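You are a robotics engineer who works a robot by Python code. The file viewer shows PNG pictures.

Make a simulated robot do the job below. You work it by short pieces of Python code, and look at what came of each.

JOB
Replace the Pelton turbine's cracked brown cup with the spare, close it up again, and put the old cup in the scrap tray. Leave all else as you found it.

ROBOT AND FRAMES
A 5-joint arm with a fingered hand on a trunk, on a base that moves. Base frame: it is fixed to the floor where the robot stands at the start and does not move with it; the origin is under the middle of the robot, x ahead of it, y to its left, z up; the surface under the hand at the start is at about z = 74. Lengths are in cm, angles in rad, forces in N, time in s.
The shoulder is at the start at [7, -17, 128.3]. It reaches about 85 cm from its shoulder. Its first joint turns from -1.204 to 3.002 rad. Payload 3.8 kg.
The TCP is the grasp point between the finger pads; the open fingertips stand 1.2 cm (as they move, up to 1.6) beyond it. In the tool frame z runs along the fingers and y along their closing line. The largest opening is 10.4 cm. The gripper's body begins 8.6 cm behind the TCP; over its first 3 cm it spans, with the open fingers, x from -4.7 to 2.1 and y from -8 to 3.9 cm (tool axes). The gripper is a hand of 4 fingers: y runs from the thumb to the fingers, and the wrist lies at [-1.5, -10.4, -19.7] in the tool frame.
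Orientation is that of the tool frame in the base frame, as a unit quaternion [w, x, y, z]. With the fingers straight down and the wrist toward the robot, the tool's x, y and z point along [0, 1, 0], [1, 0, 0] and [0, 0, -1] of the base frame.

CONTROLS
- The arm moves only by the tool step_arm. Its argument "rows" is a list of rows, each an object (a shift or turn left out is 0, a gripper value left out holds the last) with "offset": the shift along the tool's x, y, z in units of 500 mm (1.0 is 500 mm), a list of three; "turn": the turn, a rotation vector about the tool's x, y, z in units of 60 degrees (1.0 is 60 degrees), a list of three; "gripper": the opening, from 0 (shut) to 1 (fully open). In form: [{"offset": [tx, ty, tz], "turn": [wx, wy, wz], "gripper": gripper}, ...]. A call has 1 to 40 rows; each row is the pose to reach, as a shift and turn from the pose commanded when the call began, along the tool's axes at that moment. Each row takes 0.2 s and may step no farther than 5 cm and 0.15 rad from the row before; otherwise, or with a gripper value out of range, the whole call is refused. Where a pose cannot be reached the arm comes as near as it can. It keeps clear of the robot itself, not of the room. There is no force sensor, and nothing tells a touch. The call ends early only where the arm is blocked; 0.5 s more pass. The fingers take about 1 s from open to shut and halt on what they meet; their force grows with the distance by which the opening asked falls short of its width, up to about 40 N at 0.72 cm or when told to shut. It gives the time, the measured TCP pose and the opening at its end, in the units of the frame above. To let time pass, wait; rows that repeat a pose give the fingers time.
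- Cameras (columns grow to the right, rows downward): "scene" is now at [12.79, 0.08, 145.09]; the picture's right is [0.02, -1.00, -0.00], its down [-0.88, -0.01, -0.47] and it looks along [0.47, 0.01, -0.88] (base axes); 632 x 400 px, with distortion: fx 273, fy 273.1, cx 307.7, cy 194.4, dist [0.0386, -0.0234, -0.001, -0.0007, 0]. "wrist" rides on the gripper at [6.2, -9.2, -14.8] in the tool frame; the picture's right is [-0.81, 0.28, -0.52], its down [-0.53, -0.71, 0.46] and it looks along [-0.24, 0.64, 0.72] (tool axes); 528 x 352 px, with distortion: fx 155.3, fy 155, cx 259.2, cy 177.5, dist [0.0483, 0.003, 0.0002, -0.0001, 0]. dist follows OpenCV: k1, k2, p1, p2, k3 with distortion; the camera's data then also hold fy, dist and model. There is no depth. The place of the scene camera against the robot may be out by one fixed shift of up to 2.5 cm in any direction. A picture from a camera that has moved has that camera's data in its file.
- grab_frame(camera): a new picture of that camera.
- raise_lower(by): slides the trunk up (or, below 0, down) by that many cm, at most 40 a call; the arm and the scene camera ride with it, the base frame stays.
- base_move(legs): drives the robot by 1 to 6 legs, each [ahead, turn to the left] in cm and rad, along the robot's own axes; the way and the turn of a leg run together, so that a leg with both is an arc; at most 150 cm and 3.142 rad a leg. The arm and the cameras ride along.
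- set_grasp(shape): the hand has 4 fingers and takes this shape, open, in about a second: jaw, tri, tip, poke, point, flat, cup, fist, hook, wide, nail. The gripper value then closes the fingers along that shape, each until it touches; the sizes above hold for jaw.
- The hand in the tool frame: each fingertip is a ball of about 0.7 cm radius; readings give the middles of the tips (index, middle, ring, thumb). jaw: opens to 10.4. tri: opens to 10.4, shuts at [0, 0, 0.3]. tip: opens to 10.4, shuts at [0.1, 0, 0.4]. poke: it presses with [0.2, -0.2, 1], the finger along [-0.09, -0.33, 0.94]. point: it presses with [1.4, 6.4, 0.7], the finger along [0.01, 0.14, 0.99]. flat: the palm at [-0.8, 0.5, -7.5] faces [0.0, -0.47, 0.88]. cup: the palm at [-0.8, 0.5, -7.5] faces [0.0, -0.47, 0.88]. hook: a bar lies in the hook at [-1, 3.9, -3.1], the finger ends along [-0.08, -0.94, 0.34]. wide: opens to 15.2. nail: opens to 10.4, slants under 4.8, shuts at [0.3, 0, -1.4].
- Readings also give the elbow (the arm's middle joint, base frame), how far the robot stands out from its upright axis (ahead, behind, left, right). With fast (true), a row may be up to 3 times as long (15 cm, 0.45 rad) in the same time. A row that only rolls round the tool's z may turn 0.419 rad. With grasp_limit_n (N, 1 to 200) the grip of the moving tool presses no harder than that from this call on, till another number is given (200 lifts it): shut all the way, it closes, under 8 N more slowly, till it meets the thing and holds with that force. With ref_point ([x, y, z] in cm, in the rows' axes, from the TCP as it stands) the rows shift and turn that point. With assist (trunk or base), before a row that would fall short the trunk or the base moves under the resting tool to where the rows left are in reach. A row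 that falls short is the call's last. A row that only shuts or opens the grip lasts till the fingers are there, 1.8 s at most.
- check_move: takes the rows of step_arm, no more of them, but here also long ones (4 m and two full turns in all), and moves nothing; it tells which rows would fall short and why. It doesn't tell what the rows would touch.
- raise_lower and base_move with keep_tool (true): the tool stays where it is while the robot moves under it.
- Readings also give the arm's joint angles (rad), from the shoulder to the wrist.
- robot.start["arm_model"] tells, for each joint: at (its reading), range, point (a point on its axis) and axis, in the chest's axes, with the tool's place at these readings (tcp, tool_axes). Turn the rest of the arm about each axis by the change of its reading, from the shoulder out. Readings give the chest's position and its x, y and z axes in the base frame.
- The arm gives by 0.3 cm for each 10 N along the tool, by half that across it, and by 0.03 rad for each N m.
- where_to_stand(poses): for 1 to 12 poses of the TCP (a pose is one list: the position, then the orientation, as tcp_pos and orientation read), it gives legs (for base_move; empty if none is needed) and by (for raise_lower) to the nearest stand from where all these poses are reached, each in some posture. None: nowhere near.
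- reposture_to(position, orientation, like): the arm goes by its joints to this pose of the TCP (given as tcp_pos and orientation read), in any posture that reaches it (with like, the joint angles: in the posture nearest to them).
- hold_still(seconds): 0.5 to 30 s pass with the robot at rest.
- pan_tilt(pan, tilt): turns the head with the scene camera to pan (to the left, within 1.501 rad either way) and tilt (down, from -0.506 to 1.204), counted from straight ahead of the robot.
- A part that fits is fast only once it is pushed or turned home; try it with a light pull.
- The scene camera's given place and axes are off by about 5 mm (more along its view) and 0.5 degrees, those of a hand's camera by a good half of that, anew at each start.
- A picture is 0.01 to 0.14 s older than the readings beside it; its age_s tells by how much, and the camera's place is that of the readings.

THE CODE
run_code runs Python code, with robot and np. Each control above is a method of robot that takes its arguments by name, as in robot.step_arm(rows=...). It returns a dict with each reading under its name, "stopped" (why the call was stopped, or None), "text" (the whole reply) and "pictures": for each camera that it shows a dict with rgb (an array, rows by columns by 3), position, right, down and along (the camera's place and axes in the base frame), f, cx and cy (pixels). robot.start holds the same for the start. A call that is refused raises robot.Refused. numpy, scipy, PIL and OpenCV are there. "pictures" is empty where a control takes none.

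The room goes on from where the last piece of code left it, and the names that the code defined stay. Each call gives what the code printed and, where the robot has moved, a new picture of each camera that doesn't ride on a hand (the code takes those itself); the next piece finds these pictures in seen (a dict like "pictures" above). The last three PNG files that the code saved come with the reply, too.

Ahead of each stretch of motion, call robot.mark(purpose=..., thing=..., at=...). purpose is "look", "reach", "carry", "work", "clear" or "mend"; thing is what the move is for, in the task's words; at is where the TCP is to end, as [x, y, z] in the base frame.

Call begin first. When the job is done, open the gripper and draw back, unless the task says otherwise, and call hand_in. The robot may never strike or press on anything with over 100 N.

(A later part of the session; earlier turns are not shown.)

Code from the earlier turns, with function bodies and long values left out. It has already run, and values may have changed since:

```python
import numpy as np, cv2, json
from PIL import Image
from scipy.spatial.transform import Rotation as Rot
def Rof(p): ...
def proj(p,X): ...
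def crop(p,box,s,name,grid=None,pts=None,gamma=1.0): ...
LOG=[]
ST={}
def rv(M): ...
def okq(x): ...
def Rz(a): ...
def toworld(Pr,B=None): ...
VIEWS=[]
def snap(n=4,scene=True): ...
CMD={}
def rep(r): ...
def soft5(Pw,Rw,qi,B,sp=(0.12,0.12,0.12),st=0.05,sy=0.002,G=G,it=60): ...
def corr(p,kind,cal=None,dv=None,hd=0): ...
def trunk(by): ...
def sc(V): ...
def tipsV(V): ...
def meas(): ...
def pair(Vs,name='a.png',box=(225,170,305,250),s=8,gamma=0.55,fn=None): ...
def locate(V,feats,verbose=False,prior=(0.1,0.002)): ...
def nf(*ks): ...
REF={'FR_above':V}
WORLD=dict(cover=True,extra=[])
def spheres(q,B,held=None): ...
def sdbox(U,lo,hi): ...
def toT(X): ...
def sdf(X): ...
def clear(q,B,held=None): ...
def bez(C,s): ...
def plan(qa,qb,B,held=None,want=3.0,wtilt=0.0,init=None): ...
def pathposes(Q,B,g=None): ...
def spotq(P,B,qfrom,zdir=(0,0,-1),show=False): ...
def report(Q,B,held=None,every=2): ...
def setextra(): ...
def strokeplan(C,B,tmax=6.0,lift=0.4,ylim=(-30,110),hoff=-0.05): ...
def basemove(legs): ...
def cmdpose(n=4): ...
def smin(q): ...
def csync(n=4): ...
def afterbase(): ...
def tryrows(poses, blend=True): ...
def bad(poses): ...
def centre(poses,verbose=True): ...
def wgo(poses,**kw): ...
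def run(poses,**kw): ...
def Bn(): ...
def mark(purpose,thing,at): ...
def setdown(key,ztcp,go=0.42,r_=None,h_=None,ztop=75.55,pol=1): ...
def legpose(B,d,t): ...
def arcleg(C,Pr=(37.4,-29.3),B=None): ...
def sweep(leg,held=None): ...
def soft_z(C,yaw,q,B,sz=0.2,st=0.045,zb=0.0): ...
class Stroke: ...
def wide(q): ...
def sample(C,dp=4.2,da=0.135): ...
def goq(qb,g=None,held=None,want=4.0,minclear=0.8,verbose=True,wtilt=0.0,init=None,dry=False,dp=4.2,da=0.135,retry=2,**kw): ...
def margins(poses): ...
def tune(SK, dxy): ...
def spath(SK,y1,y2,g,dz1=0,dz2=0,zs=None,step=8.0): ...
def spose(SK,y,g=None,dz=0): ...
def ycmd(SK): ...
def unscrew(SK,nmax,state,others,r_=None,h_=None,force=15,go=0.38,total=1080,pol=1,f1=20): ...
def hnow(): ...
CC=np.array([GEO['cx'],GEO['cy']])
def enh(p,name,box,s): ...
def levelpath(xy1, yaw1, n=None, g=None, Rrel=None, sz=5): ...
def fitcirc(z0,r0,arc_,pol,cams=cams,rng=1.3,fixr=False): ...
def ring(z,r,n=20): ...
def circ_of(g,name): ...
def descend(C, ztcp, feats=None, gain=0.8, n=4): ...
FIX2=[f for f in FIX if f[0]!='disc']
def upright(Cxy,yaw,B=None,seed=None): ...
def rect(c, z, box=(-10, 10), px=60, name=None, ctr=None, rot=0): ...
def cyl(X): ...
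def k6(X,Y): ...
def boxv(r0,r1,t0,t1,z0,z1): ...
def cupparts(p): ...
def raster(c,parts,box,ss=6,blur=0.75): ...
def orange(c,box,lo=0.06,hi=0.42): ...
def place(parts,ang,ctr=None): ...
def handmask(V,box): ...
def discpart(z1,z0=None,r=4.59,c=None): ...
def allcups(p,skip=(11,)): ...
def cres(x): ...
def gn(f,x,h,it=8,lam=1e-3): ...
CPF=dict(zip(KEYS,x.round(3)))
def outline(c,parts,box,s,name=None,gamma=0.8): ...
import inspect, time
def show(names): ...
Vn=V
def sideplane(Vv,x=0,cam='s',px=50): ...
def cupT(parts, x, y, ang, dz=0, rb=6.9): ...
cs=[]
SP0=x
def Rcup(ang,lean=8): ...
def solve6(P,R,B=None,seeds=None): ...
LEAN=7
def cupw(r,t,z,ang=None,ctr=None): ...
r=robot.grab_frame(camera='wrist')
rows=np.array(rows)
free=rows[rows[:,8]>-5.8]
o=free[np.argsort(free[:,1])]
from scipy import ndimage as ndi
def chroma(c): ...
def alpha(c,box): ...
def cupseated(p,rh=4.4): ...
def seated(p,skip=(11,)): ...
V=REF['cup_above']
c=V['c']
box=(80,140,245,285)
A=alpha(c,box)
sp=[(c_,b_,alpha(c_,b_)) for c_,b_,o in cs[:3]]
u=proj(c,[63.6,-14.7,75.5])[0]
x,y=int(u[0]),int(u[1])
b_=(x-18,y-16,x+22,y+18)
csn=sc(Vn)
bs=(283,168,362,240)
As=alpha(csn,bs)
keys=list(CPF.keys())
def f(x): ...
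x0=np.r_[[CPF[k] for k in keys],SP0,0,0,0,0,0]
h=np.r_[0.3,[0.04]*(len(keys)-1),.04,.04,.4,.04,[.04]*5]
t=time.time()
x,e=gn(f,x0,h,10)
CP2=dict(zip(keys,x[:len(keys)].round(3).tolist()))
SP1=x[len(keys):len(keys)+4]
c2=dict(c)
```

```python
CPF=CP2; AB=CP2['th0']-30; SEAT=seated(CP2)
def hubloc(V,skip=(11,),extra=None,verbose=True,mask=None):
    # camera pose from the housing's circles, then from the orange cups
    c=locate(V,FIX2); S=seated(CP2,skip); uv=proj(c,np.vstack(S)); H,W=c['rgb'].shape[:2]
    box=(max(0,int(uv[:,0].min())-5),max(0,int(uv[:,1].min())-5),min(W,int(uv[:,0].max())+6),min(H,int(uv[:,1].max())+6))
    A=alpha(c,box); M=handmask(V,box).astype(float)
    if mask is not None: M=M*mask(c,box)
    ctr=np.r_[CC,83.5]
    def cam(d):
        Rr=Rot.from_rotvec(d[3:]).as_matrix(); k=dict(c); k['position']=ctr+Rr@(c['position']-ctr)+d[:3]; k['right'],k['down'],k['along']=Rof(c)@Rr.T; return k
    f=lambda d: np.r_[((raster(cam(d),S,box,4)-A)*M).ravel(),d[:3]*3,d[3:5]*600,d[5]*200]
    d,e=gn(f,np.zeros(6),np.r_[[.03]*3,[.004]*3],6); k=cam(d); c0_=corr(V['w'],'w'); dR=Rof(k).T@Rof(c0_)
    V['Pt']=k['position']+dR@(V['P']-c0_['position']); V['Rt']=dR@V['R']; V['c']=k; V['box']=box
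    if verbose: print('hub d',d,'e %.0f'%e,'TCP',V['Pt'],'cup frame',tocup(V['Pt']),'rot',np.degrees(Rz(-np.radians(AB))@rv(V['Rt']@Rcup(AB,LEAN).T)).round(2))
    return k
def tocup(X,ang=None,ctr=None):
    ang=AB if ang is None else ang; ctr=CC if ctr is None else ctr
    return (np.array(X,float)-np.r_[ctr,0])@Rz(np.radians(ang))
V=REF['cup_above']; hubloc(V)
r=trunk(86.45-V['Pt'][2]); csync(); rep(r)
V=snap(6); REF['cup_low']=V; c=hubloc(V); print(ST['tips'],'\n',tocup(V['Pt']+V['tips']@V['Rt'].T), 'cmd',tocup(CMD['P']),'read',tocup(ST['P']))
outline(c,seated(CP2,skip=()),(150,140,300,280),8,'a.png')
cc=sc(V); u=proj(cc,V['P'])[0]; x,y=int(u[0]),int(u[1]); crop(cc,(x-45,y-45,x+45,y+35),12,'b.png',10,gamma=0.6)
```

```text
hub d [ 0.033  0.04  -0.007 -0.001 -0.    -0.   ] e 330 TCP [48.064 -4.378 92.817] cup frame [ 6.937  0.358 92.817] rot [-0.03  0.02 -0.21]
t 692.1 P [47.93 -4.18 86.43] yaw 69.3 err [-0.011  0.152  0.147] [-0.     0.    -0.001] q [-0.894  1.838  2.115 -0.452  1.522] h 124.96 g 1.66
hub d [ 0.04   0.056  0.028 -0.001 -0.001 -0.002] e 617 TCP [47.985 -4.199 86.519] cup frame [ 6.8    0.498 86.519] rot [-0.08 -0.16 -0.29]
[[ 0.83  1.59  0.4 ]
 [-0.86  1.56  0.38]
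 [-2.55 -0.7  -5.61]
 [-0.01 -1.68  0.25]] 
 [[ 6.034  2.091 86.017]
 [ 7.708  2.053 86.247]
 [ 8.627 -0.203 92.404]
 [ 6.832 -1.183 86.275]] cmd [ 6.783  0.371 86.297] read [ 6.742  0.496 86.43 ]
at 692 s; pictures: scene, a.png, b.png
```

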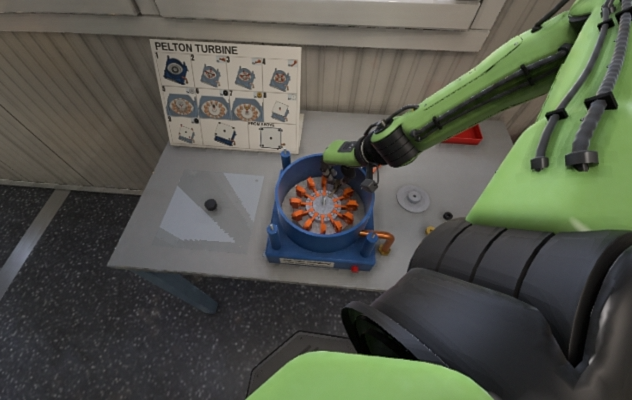

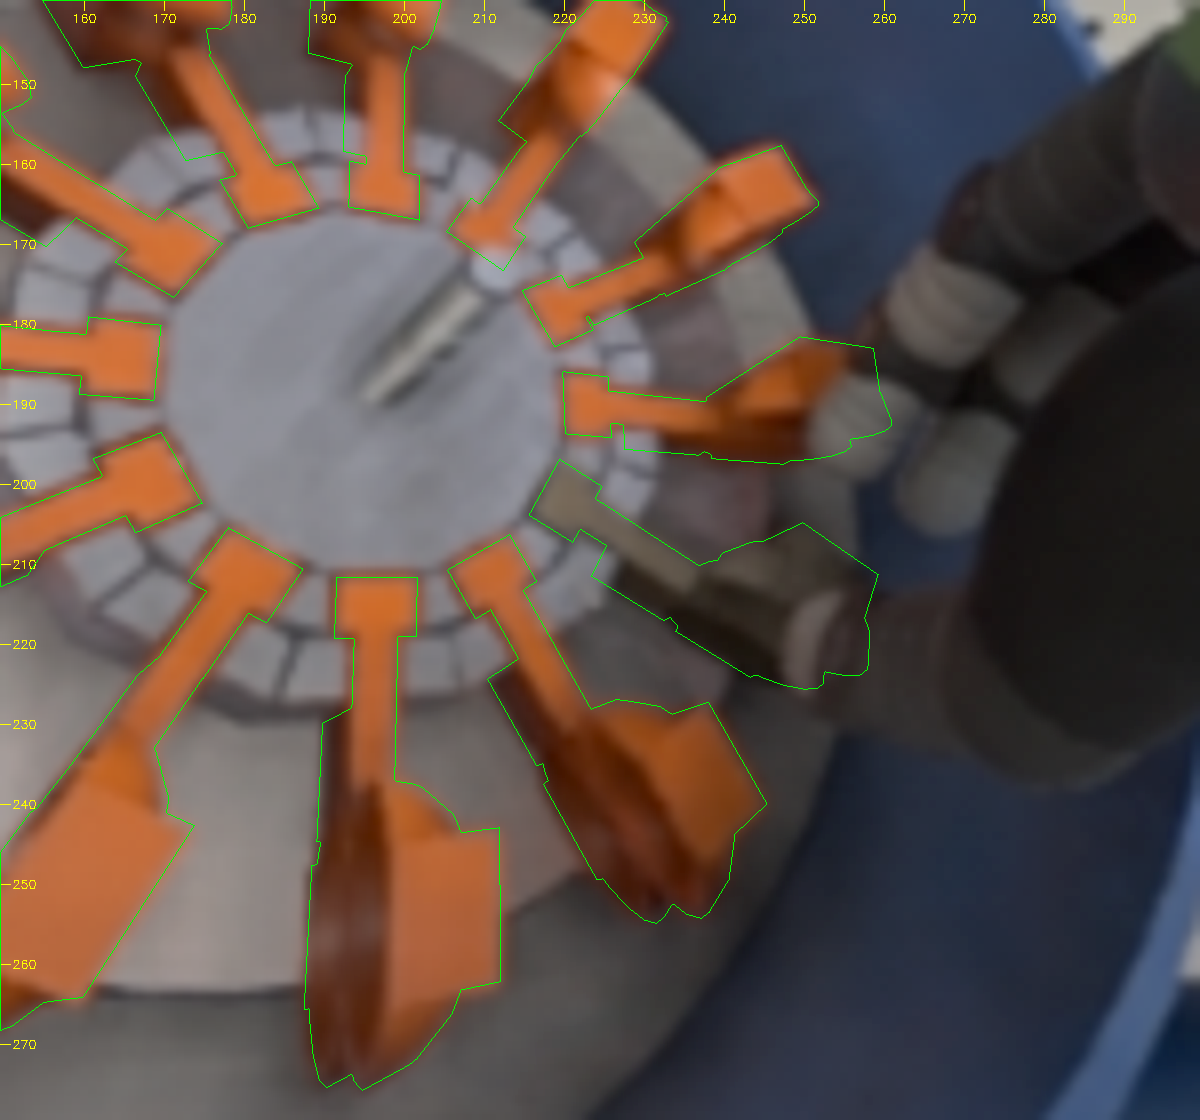

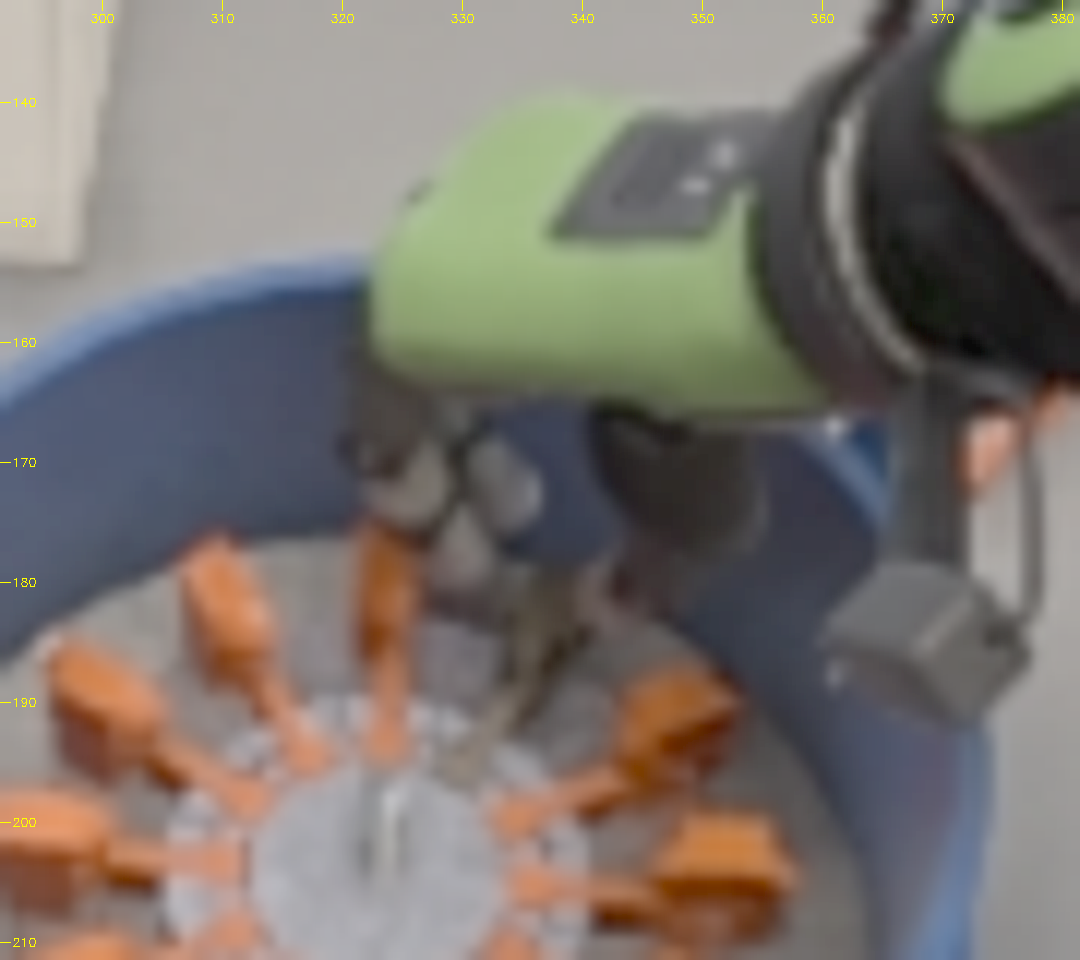

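```python
def shifted(dxy,drot=(0,0,0),P0=None,R0=None,q=None):
    # commanded pose moved by dxy and turned by drot; height follows the arm's surface
    P0=CMD['P'] if P0 is None else P0; R0=CMD['R'] if R0 is None else R0; B=Bn(); q=ST['q'] if q is None else q
    kw=dict(sp=(0.005,0.005,5),st=0.002,sy=0.002,G=np.zeros(3))
    q1,Pa,Ra,e=soft5(P0,R0,q,B,**kw); R1=Rot.from_rotvec(np.array(drot,float)).as_matrix()@R0; P1=P0+np.r_[dxy[:2],0]
    q2,Pb_,Rb2,e=soft5(P1,R1,q1,B,**kw)
    return P1+[0,0,Pb_[2]-Pa[2]],R1,Pa[2]-P0[2]
def cv(r,t,ang=None): return Rz(np.radians(AB if ang is None else ang))@np.array([r,t,0.])
for nm,dx,dr in (('r',cv(1,0),(0,0,0)),('t',cv(0,1),(0,0,0)),('yaw1',cv(0,0),(0,0,.01745)),('about r',cv(0,0),cv(.01745,0)),('about t',cv(0,0),cv(0,.01745))):
    p=shifted(dx,dr); print(nm,(p[0]-CMD['P'])[2].round(3),p[2].round(2))
P1,R1,_=shifted(cv(0.03,-0.2))
r=run([(P1,R1,0.138)]*3); rep(r)
V=snap(5,scene=False); c=hubloc(V); print(tocup(V['Pt']+V['tips']@V['Rt'].T), 'cmd',tocup(CMD['P']),'read',tocup(ST['P']))
```

```text
r -0.302 0.07
t 0.791 0.07
yaw1 -0.055 0.07
about r 0.073 0.07
about t -0.13 0.07
t 693.0 P [47.93 -4.57 86.16] yaw 69.3 err [ 0.047 -0.06   0.033] [ 0.003  0.002 -0.001] q [-0.895  1.827  2.115 -0.452  1.511] h 124.96 g 1.3
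hub d [ 0.043  0.052  0.045 -0.001 -0.    -0.002] e 640 TCP [48.004 -4.478 86.228] cup frame [ 6.915  0.242 86.228] rot [ 0.01 -0.01 -0.31]
[[ 6.166  1.566 85.742]
 [ 7.912  1.617 86.047]
 [ 8.719 -0.479 92.011]
 [ 7.017 -1.258 85.908]] cmd [ 6.813  0.171 86.127] read [ 6.878  0.131 86.16 ]
at 693 s; pictures: scene
```

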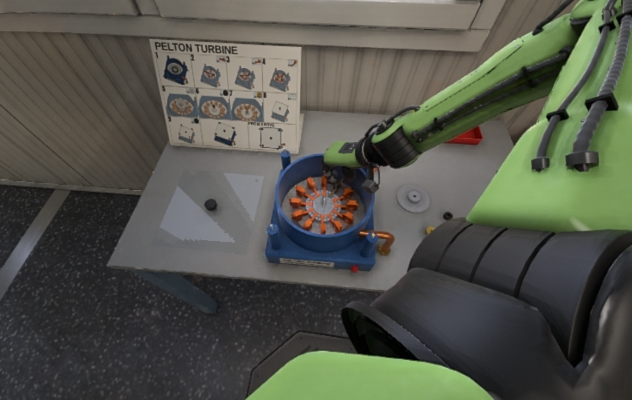

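```python
r=trunk(84.8-V['Pt'][2]); csync(); rep(r)
V=snap(6); REF['cup_before']=V; c=hubloc(V); print(ST['tips'],'\n',tocup(V['Pt']+V['tips']@V['Rt'].T), 'cmd',tocup(CMD['P']),'read',tocup(ST['P']))
outline(c,seated(CP2,skip=()),(170,140,300,270),8,'a.png',gamma=0.6)
cc=sc(V); u=proj(cc,V['P'])[0]; x,y=int(u[0]),int(u[1]); crop(cc,(x-45,y-45,x+45,y+35),12,'b.png',10,gamma=0.6)
```

```text
t 693.9 P [47.96 -4.42 84.79] yaw 69.3 err [0.077 0.09  0.091] [ 0.    -0.    -0.001] q [-0.895  1.824  2.114 -0.45   1.51 ] h 123.40 g 1.33
hub d [ 0.043  0.053  0.062 -0.001 -0.    -0.003] e 771 TCP [47.982 -4.41  84.829] cup frame [ 6.871  0.299 84.829] rot [-0.1  -0.07 -0.34]
[[ 0.81  1.32  0.39]
 [-0.96  1.38  0.3 ]
 [-2.5  -0.71 -5.52]
 [-0.07 -1.5   0.33]] 
 [[ 6.123  1.623 84.34 ]
 [ 7.869  1.673 84.647]
 [ 8.669 -0.411 90.616]
 [ 6.972 -1.202 84.513]] cmd [ 6.76   0.205 84.712] read [ 6.854  0.282 84.79 ]
at 694 s; pictures: scene, a.png, b.png
```

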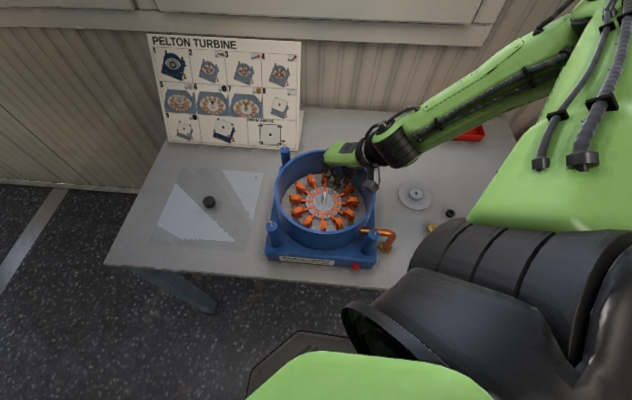

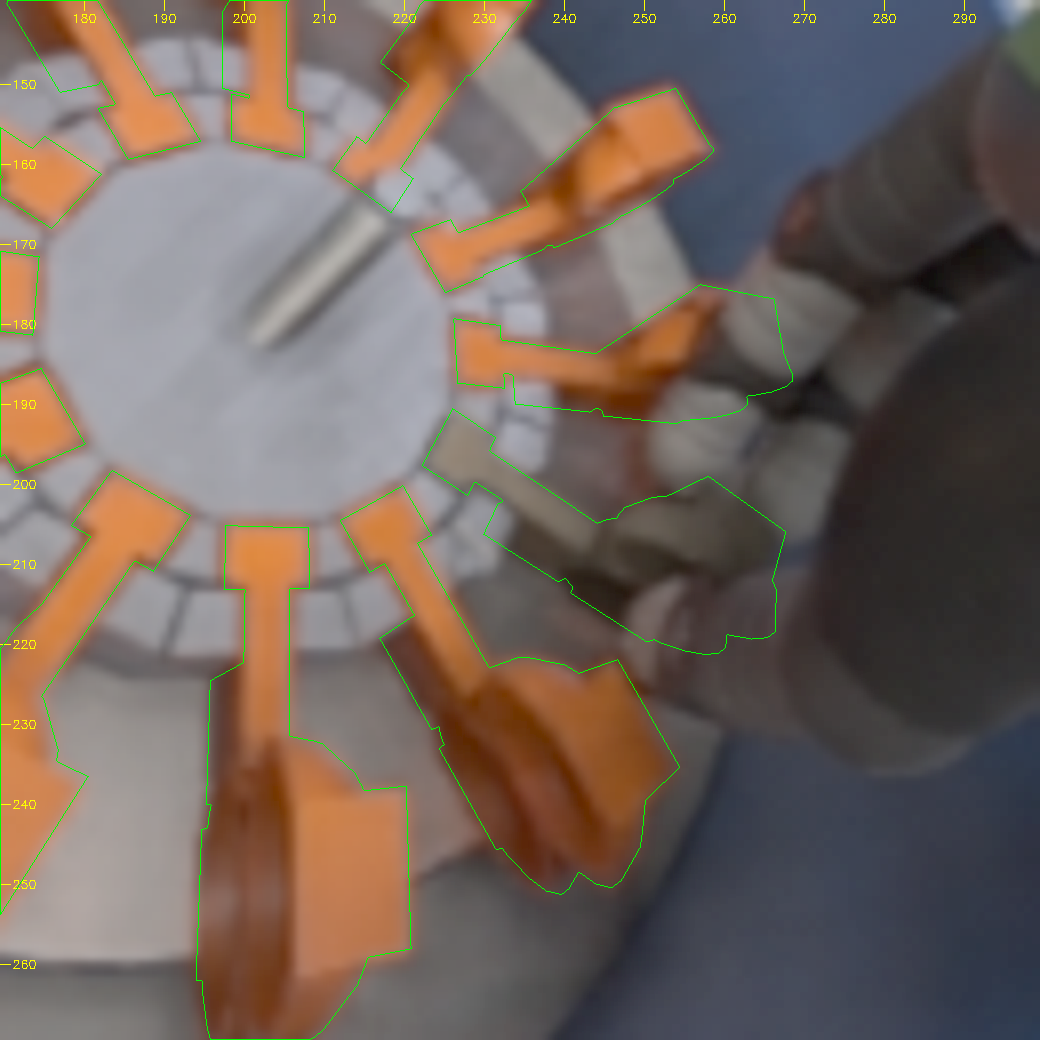

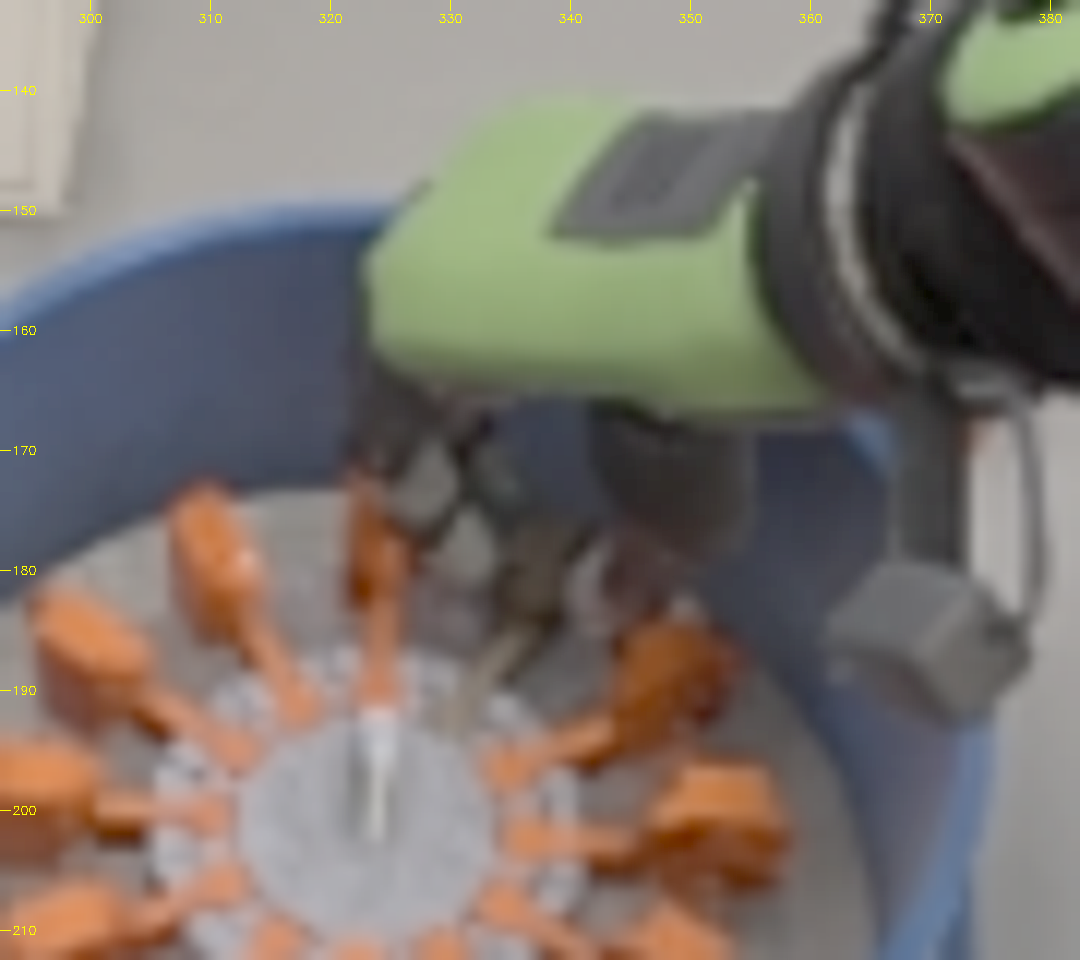

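```python
r=wgo([(CMD['P'],CMD['R'],0.0)],grasp_limit_n=12); rep(r); LOG[-1]['loaded']=True
V=snap(6); REF['cup_grip']=V; c=hubloc(V); print(ST['tips'],'\n',tocup(V['Pt']+V['tips']@V['Rt'].T))
TEACH=dict(P=CMD['P'].copy(),R=CMD['R'].copy(),q=ST['q'].copy(),h=hnow(),Pt=V['Pt'].copy(),Rt=V['Rt'].copy())
mark('work','cracked brown cup',CMD['P']+[0,0,1.6])
r=trunk(1.6); csync(); rep(r)
V2=snap(6); REF['cup_lift']=V2; c=hubloc(V2); print(ST['tips'])
pair([REF['cup_before'],V,V2],box=(210,175,280,235),s=8,gamma=0.5)
outline(c,seated(CP2,skip=()),(170,140,300,270),8,'b.png',gamma=0.6)
```

```text
t 695.0 P [47.96 -4.44 84.77] yaw 69.3 err [0.114 0.019 0.058] [ 0.002  0.002 -0.001] q [-0.895  1.824  2.114 -0.45   1.508] h 123.40 g 0.63
hub d [ 0.041  0.057  0.053 -0.001 -0.    -0.003] e 772 TCP [47.979 -4.434 84.806] cup frame [ 6.877  0.275 84.806] rot [-0.02  0.07 -0.35]
[[ 0.89  1.16  0.35]
 [-0.89  1.15  0.4 ]
 [-2.55 -0.69 -5.98]
 [ 0.06 -1.12  0.29]] 
 [[ 6.043  1.44  84.351]
 [ 7.816  1.419 84.516]
 [ 8.682 -0.424 91.05 ]
 [ 6.846 -0.845 84.511]]
t 696.0 P [47.74 -4.47 86.37] yaw 69.3 err [-0.106 -0.011  0.058] [ 0.002  0.    -0.001] q [-0.895  1.826  2.115 -0.454  1.511] h 125.04 g 0.63
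hub d [ 0.041  0.056  0.039 -0.001 -0.    -0.002] e 653 TCP [47.756 -4.414 86.406] cup frame [ 6.661  0.217 86.406] rot [ 0.08 -0.09 -0.31]
[[ 0.89  1.16  0.35]
 [-0.89  1.15  0.4 ]
 [-2.52 -0.45 -6.48]
 [ 0.06 -1.12  0.29]]
at 696 s; pictures: scene, a.png, b.png
```

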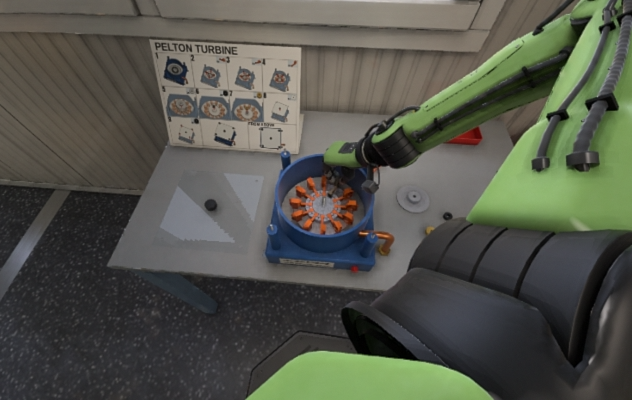

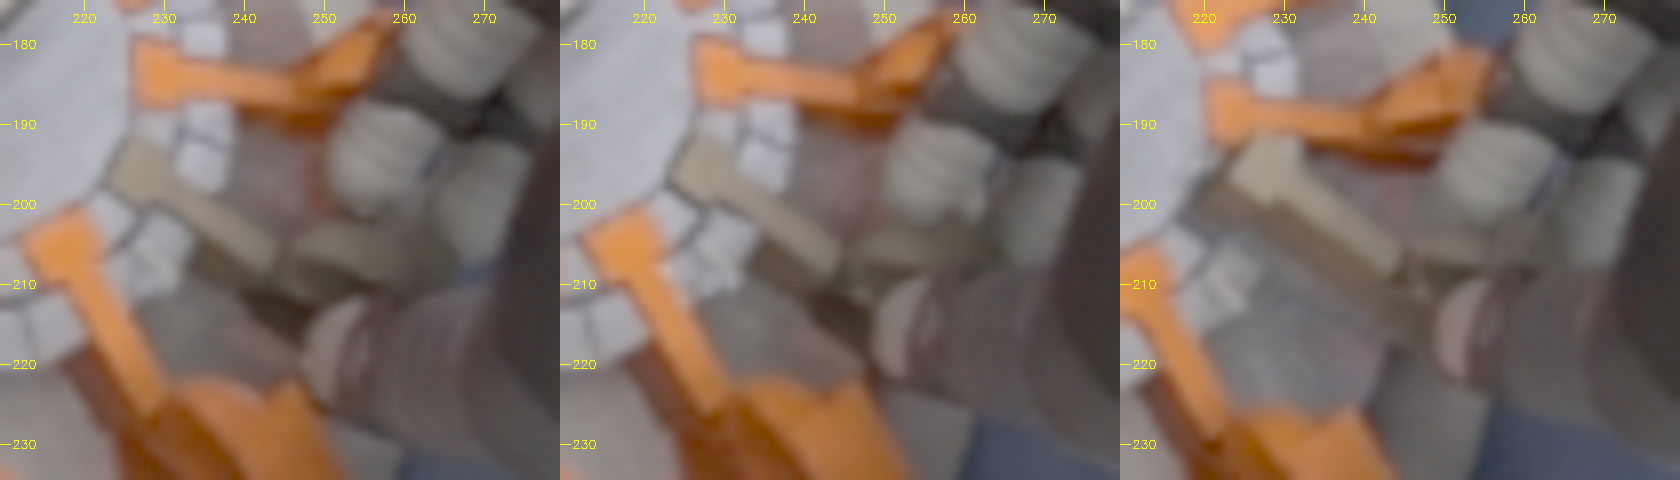

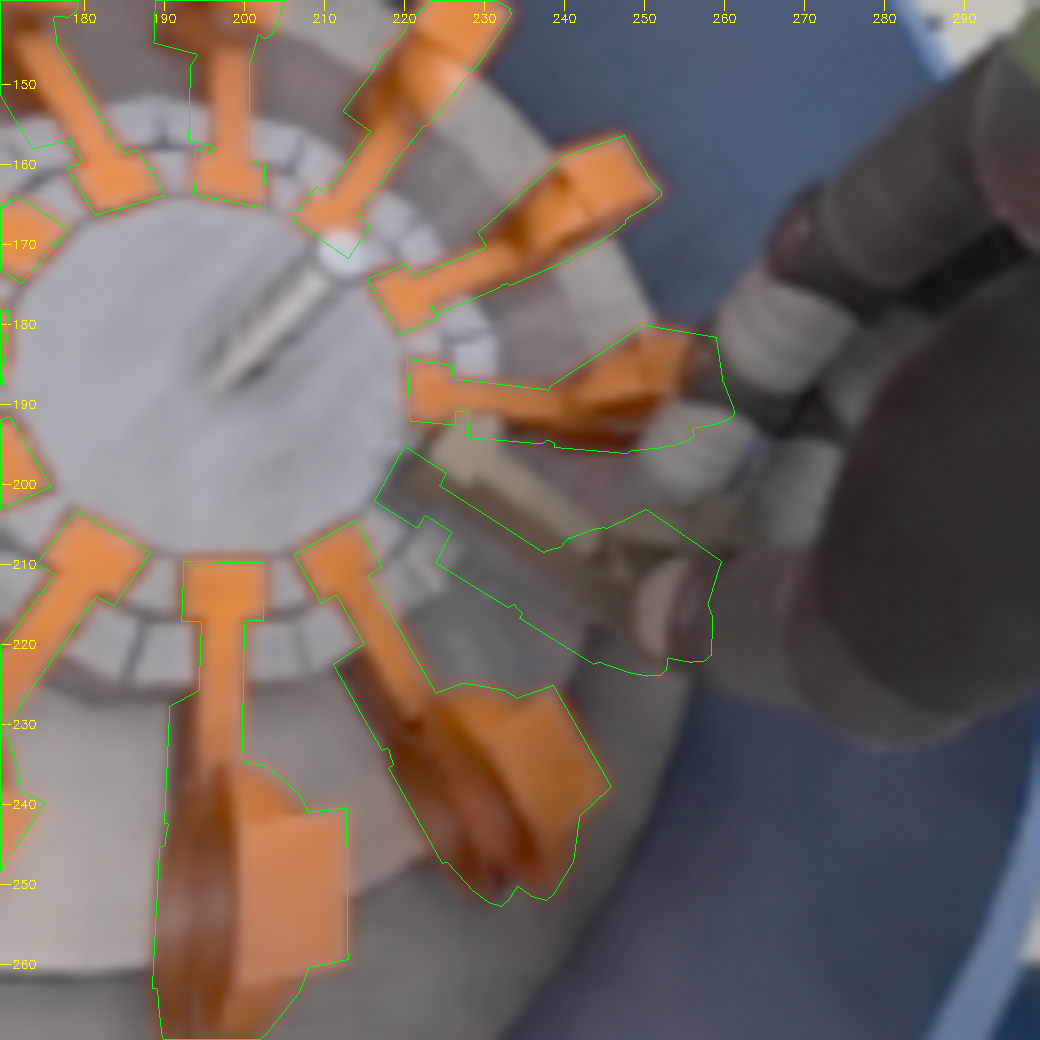

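```python
c1=sc(Vn); crop(c1,(420,100,500,160),14,'a.png',10)
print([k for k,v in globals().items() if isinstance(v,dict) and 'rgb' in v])
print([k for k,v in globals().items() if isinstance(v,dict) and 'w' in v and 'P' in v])
for i,Vv in enumerate(VIEWS):
    if Vv.get('s') is not None: print(i,proj(sc(Vv),[87,-38,76])[0].round(0),sc(Vv)['position'].round(0),end=' | ')
c0=robot.start['pictures']['scene']; u=proj(c0,[87,-38,76])[0]; print(u); x,y=int(u[0]),int(u[1]); crop(c0,(x-45,y-30,x+45,y+30),14,'b.png',10)
```

```text
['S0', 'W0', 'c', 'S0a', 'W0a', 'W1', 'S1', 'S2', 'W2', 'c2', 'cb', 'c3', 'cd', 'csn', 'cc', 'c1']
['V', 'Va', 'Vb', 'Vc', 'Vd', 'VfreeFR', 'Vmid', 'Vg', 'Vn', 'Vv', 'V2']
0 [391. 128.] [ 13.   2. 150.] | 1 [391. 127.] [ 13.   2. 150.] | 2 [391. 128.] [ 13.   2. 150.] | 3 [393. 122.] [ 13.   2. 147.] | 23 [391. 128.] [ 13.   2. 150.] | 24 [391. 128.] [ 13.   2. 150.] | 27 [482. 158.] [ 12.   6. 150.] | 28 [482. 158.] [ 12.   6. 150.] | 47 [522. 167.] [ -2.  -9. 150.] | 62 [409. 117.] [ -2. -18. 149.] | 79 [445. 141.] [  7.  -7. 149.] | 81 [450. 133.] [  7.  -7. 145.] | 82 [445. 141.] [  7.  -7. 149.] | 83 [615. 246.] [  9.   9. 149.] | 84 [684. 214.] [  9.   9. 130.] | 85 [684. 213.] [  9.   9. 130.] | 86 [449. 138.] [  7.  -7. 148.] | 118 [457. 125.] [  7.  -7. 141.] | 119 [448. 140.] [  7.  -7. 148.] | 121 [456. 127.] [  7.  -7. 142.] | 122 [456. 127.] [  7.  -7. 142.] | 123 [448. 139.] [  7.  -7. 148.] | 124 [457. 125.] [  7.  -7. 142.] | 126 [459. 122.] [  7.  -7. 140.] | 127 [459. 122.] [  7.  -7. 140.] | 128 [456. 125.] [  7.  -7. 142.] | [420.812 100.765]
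at 696 s; pictures: a.png, b.png
```

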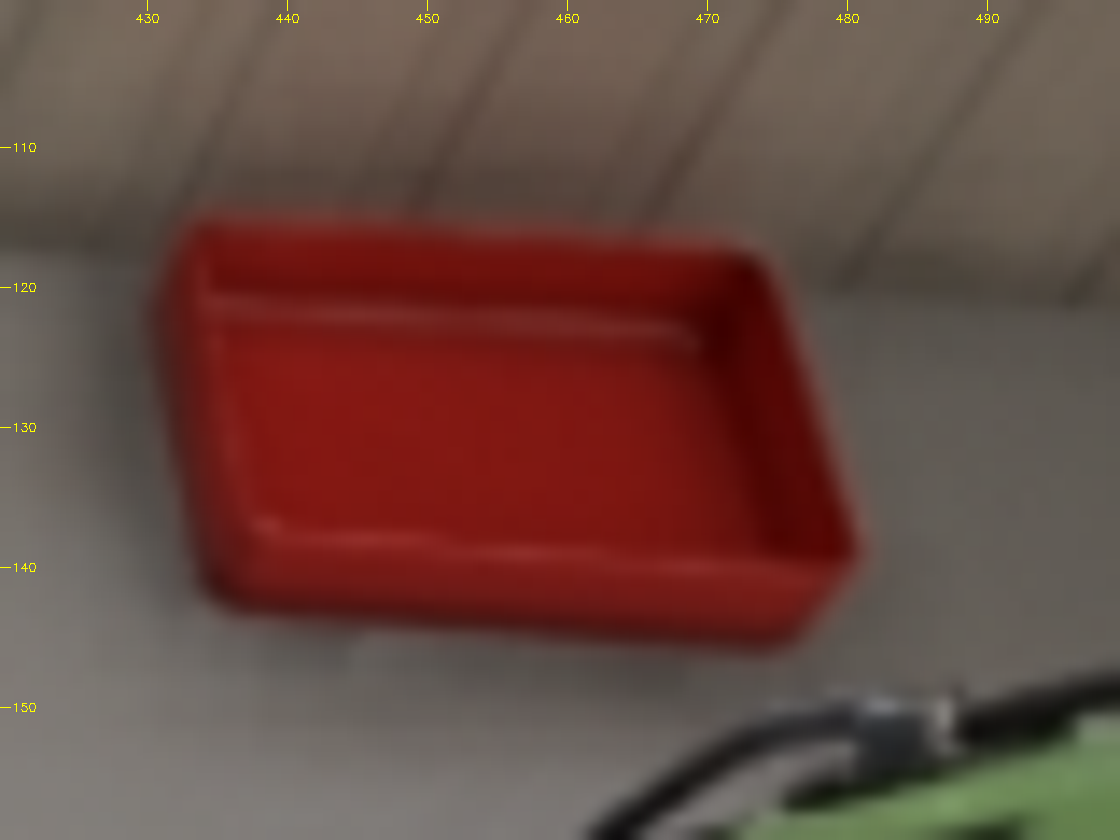

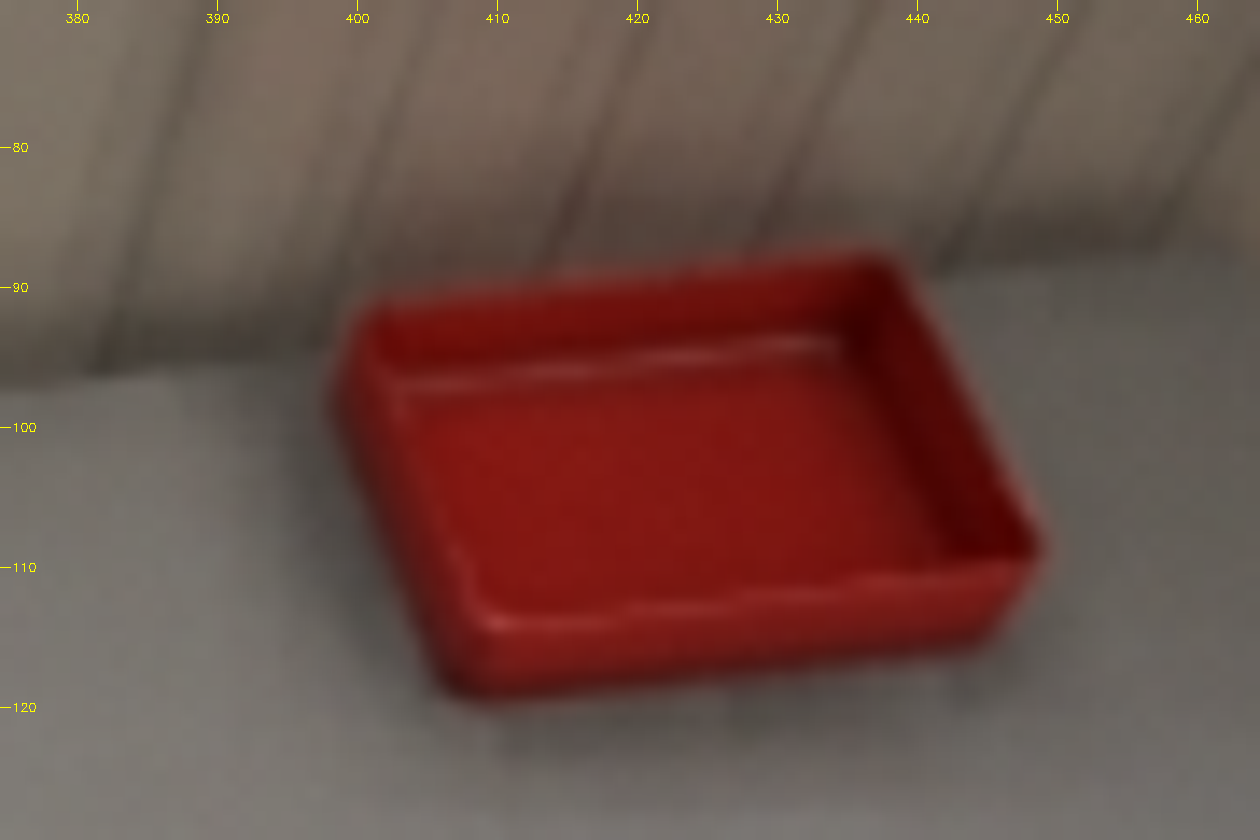

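```python
def trayparts(x):
    cx,cy,a,lx,ly,hh=x; pts=[]; rr=1.0
    for sx,sy,a0 in ((1,1,0),(-1,1,90),(-1,-1,180),(1,-1,270)):
        for t in np.radians(a0+np.array([0,30,60,90])): pts.append([sx*(lx-rr)+rr*np.cos(t),sy*(ly-rr)+rr*np.sin(t)])
    pts=np.array(pts); X=np.vstack([np.c_[pts,np.full(len(pts),z)] for z in (74.03,74.03+hh)])
    return [X@Rz(a).T+[cx,cy,0]]
c0c=corr(c0,'s',hd=0)
def redm(c,box):
    x0,y0,x1,y1=box; a=c['rgb'][y0:y1,x0:x1].astype(float); s=(a[...,0]-0.5*(a[...,1]+a[...,2]))/(a[...,0]+8); return np.clip((s-0.12)/0.6,0,1)
obs=[(c1,(422,108,488,149)),(c0c,(390,80,456,126))]
x,e=gn(lambda x:np.concatenate([(raster(c,trayparts(x),b)-redm(c,b)).ravel() for c,b in obs]),[87,-38,0.166,6.5,8,3],np.array([.2,.2,.02,.2,.2,.2]),15); print(x,e); TRAY=x
print(toT(np.array([x[0],x[1],74])))
for B in ([0,0,0.543],[2,-25,0.9],[5,-25,1.2],[5,-20,0.5]):
    B=np.r_[B,120]; sh=toworld([7,-17,0],B); print(B,'shoulder',sh[:2].round(0),'T',toT(sh)[:2].round(0),'dist',np.linalg.norm(sh[:2]-[84.5,-37]).round(1))
    for ln in (10,25,40,50):
        out=[]
        for ang in range(-70,31,10):
            for s in solve6(np.array([85.5,-37,77.3]),Rcup(ang,ln),B,seeds=[np.r_[-0.9,1.4,1.0,0.4,1.2,40],np.r_[-0.9,1.6,0.7,0.2,1.2,30],np.r_[-0.7,1.2,0.7,0.0,1.0,45]]):
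                if okq(s): out.append((ang,s.round(1).tolist()))
        print(' lean',ln,out[::2])
```

```text
[ 86.118 -38.066   0.149   5.584   6.898   2.598] 32.45859513647032
[ 38.154 -42.668  74.   ]
[  0.      0.      0.543 120.   ] shoulder [ 15. -11.] T [-28.  -4.] dist 74.4
 lean 10 []
 lean 25 []
 lean 40 [(-50, [-1.0, 2.1, 0.7, 0.3, 1.6, 94.5])]
 lean 50 [(-50, [-1.0, 2.1, 0.9, 0.0, 1.4, 96.7])]
[  2.  -25.    0.9 120. ] shoulder [ 20. -30.] T [-26. -24.] dist 65.2
 lean 10 [(-50, [-1.0, 1.9, 0.9, 0.4, 1.9, 108.2]), (-30, [-0.9, 1.9, 0.6, 0.9, 1.7, 100.3])]
 lean 25 [(-40, [-1.0, 1.8, 1.1, 0.1, 1.6, 110.5]), (-20, [-0.8, 1.8, 0.9, 0.5, 1.2, 106.5]), (0, [-0.8, 1.9, 0.6, 1.1, 1.1, 95.3])]
 lean 40 [(-40, [-1.0, 1.8, 1.3, -0.3, 1.4, 111.0]), (-20, [-0.7, 1.6, 1.1, 0.1, 0.9, 110.1]), (0, [-0.7, 1.6, 0.9, 0.6, 0.7, 106.1])]
 lean 50 [(-40, [-0.9, 1.8, 1.4, -0.5, 1.2, 109.2]), (-30, [-0.6, 1.5, 1.3, -0.3, 0.8, 110.1]), (-10, [-0.5, 1.4, 1.1, 0.2, 0.5, 111.5]), (10, [-0.5, 1.5, 0.9, 0.7, 0.4, 105.4])]
[  5.  -25.    1.2 120. ] shoulder [ 23. -25.] T [-22. -19.] dist 62.4
 lean 10 [(-60, [-1.0, 1.4, 0.8, 0.2, 1.9, 120.3]), (-40, [-0.9, 1.4, 0.6, 0.6, 1.5, 117.9]), (-20, [-0.9, 1.4, 0.4, 1.1, 1.3, 110.7])]
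 lean 25 [(-50, [-0.9, 1.4, 1.0, -0.0, 1.5, 122.4]), (-30, [-0.8, 1.2, 0.7, 0.4, 1.1, 122.6]), (-10, [-0.8, 1.3, 0.5, 0.8, 0.9, 117.7]), (10, [-0.8, 1.5, 0.2, 1.4, 0.8, 104.9])]
 lean 40 [(-40, [-0.2, 0.9, 0.4, 0.1, 0.4, 132.4]), (-20, [-0.4, 1.0, 0.5, 0.4, 0.4, 128.0]), (0, [-0.6, 1.1, 0.4, 0.8, 0.4, 121.1]), (20, [-0.7, 1.3, 0.2, 1.4, 0.4, 108.1])]
 lean 50 [(-60, [-0.6, 1.1, 1.1, -0.8, 0.9, 122.7]), (0, [-0.4, 1.0, 0.3, 0.9, 0.1, 124.0]), (20, [-0.5, 1.2, 0.2, 1.3, 0.2, 111.9])]
[  5.  -20.    0.5 120. ] shoulder [ 19. -32.] T [-27. -25.] dist 65.4
 lean 10 [(-60, [-1.0, 2.4, 1.0, 0.3, 2.3, 100.9])]
 lean 25 [(-50, [-1.1, 2.4, 1.2, 0.1, 2.0, 104.1]), (-30, [-0.8, 2.3, 1.1, 0.5, 1.6, 90.9])]
 lean 40 [(-40, [-1.0, 2.4, 1.4, -0.2, 1.6, 101.1]), (-20, [-0.6, 2.2, 1.3, 0.3, 1.3, 89.4])]
 lean 50 [(-50, [0.4, 0.6, 1.2, -0.8, -0.5, 114.8]), (-30, [-0.7, 2.2, 1.5, -0.2, 1.3, 93.8]), (-10, [-0.5, 2.2, 1.3, 0.4, 1.0, 82.6])]
at 696 s; pictures: none, as the robot has not moved
```

```python
CUPH=np.array([np.r_[TEACH['Rt'].T@(cupw(*p[:3])-TEACH['Pt']),p[3]] for p in ((3.15,0,82.7,.85),(4.8,0,82.7,.65),(6.9,.27,83.0,1.15),(8,0,83.5,.8))]); print(CUPH)
GR=tocup(TEACH['Pt'])-[6.9,0,82.124]; print(GR)
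def cuptcp(x,y,ang,zb=74.03,gr=None): return np.array([x,y,zb])+Rz(np.radians(ang))@(GR if gr is None else gr)
AO=-30.0; Po=cuptcp(66,-23,AO); xo=solve6(Po,Rcup(AO,LEAN))[0]; Ps=cuptcp(SP1[0],SP1[1],SP1[2]); xs=solve6(Ps,Rcup(SP1[2],LEAN))[0]; print(Po,xo,Ps,xs)
WORLD['boxes']=[([60.8,-16.9,74],[67,-12.8,77.1])]
mark('carry','cracked brown cup',Po)
r=trunk(7.4); csync(); rep(r)
V=snap(6); REF['slot_empty']=V; c=hubloc(V)
outline(c,seated(CP2,skip=()),(150,160,280,270),8,'b.png',gamma=0.6)
goq(xo[:5],held=CUPH,dp=3.5,dry=True,want=3.0)
```

```text
[[ 3.952 -0.297  1.641  0.85 ]
 [ 2.314 -0.287  1.84   0.65 ]
 [ 0.195 -0.004  1.795  1.15 ]
 [-0.959 -0.268  1.432  0.8  ]]
[-0.023  0.275  2.682]
[ 66.118 -22.75   76.712] [ -0.916   1.604   1.275   0.285   1.417 118.709] [ 65.084 -15.138  76.712] [ -0.917   1.748   1.456   0.103   1.561 116.597]
t 697.4 P [47.82 -4.59 93.77] yaw 69.3 err [-0.073 -0.038  0.051] [ 0.002  0.002 -0.001] q [-0.895  1.824  2.115 -0.452  1.51 ] h 132.49 g 0.63
hub d [ 0.036  0.051 -0.028 -0.001 -0.    -0.002] e 306 TCP [47.831 -4.392 93.781] cup frame [ 6.723  0.263 93.781] rot [ 0.02 -0.01 -0.27]
0 [48.2 -4.3 93.9] tilt 7 yaw 69 [-0.89  1.82  2.11 -0.44  1.51] clear 3.3 (17)
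4 [54.  -3.7 95.6] tilt 9 yaw 68 [-0.81  1.78  1.95 -0.29  1.5 ] clear 3.5 (15)
8 [58.8 -6.7 94.7] tilt 9 yaw 65 [-0.81  1.73  1.77 -0.14  1.49] clear 3.4 (14)
12 [ 62.  -11.1  93.1] tilt 8 yaw 63 [-0.84  1.7   1.61 -0.01  1.47] clear 3.2 (14)
16 [ 64.7 -17.3  91.3] tilt 7 yaw 61 [-0.89  1.65  1.43  0.14  1.45] clear 7.1 (14)
20 [ 66.1 -22.8  90.5] tilt 7 yaw 60 [-0.92  1.6   1.27  0.28  1.42] clear 11.2 (14)
NOT RUN 2.9538371983069287 21
at 697 s; pictures: scene, b.png
```

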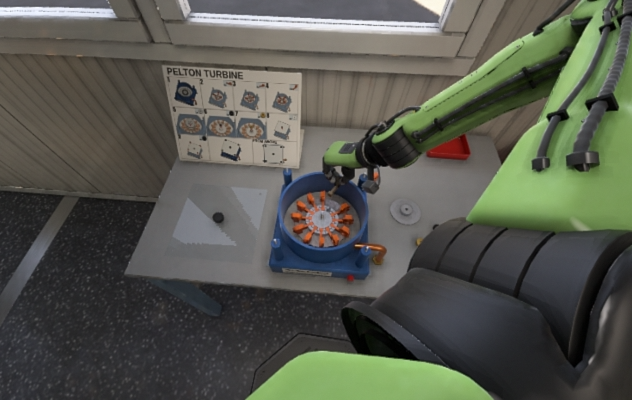

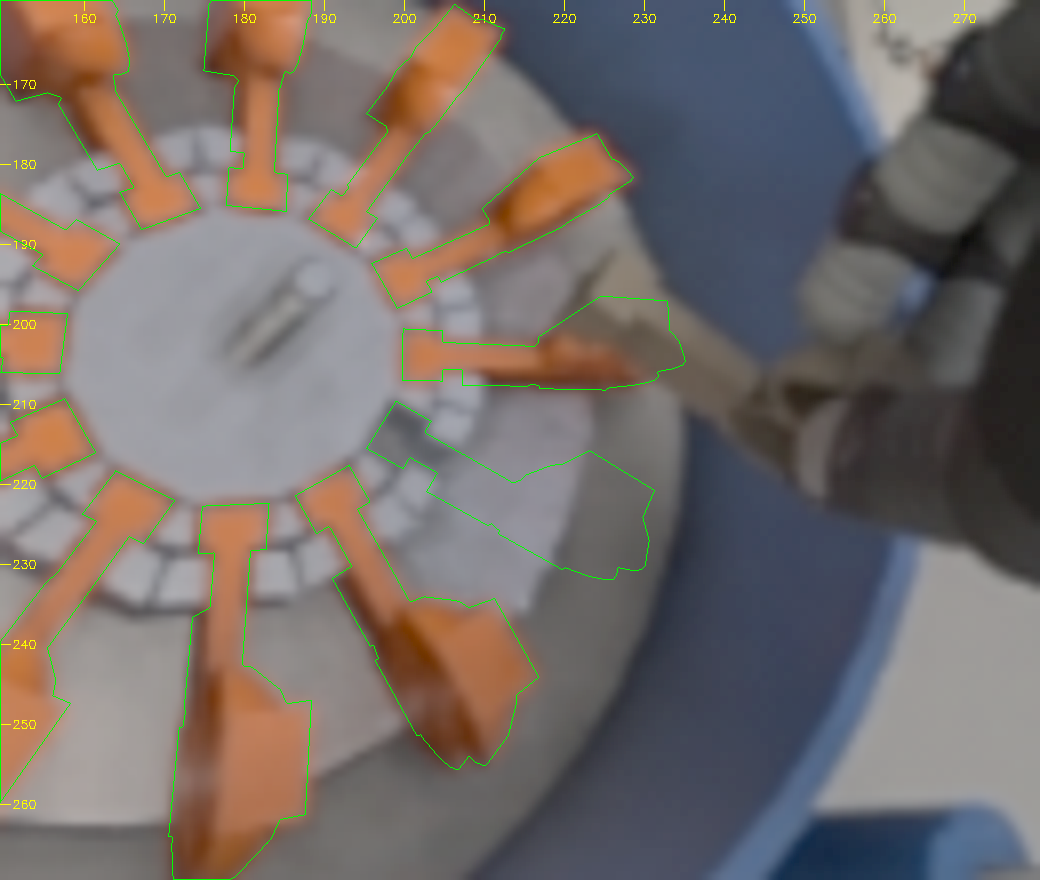

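```python
r=goq(xo[:5],held=CUPH,dp=3.5,want=3.0,verbose=False)
if r and not r['short']:
    V=snap(5); REF['old_above']=V
    zt=0.5*(meas()[0][2]+CMD['P'][2]); print(meas()[0],CMD['P'])
    r=trunk(76.68-zt); csync(); rep(r); V2=snap(5); REF['old_down']=V2
    pair([REF['slot_empty'],V,V2],box=(205,175,275,235),s=8,gamma=0.5)
    Image.fromarray(V2['w']['rgb']).resize((1056,704),Image.BICUBIC).save('b.png')
```

```text
t 701.8 P [ 66.27 -22.85  90.47] yaw 60.2 err [ 0.153 -0.099  0.017] [ 0.    -0.004  0.003] q [-0.911  1.6    1.276  0.281  1.41 ] h 132.50 g 0.63
[ 66.241 -22.816  90.493] [ 66.117 -22.751  90.453]
t 703.9 P [ 66.29 -22.63  77.01] yaw 60.0 err [0.173 0.121 0.35 ] [-0.001 -0.002  0.001] q [-0.916  1.611  1.272  0.284  1.424] h 118.77 g 0.6
at 704 s; pictures: scene, a.png, b.png
```

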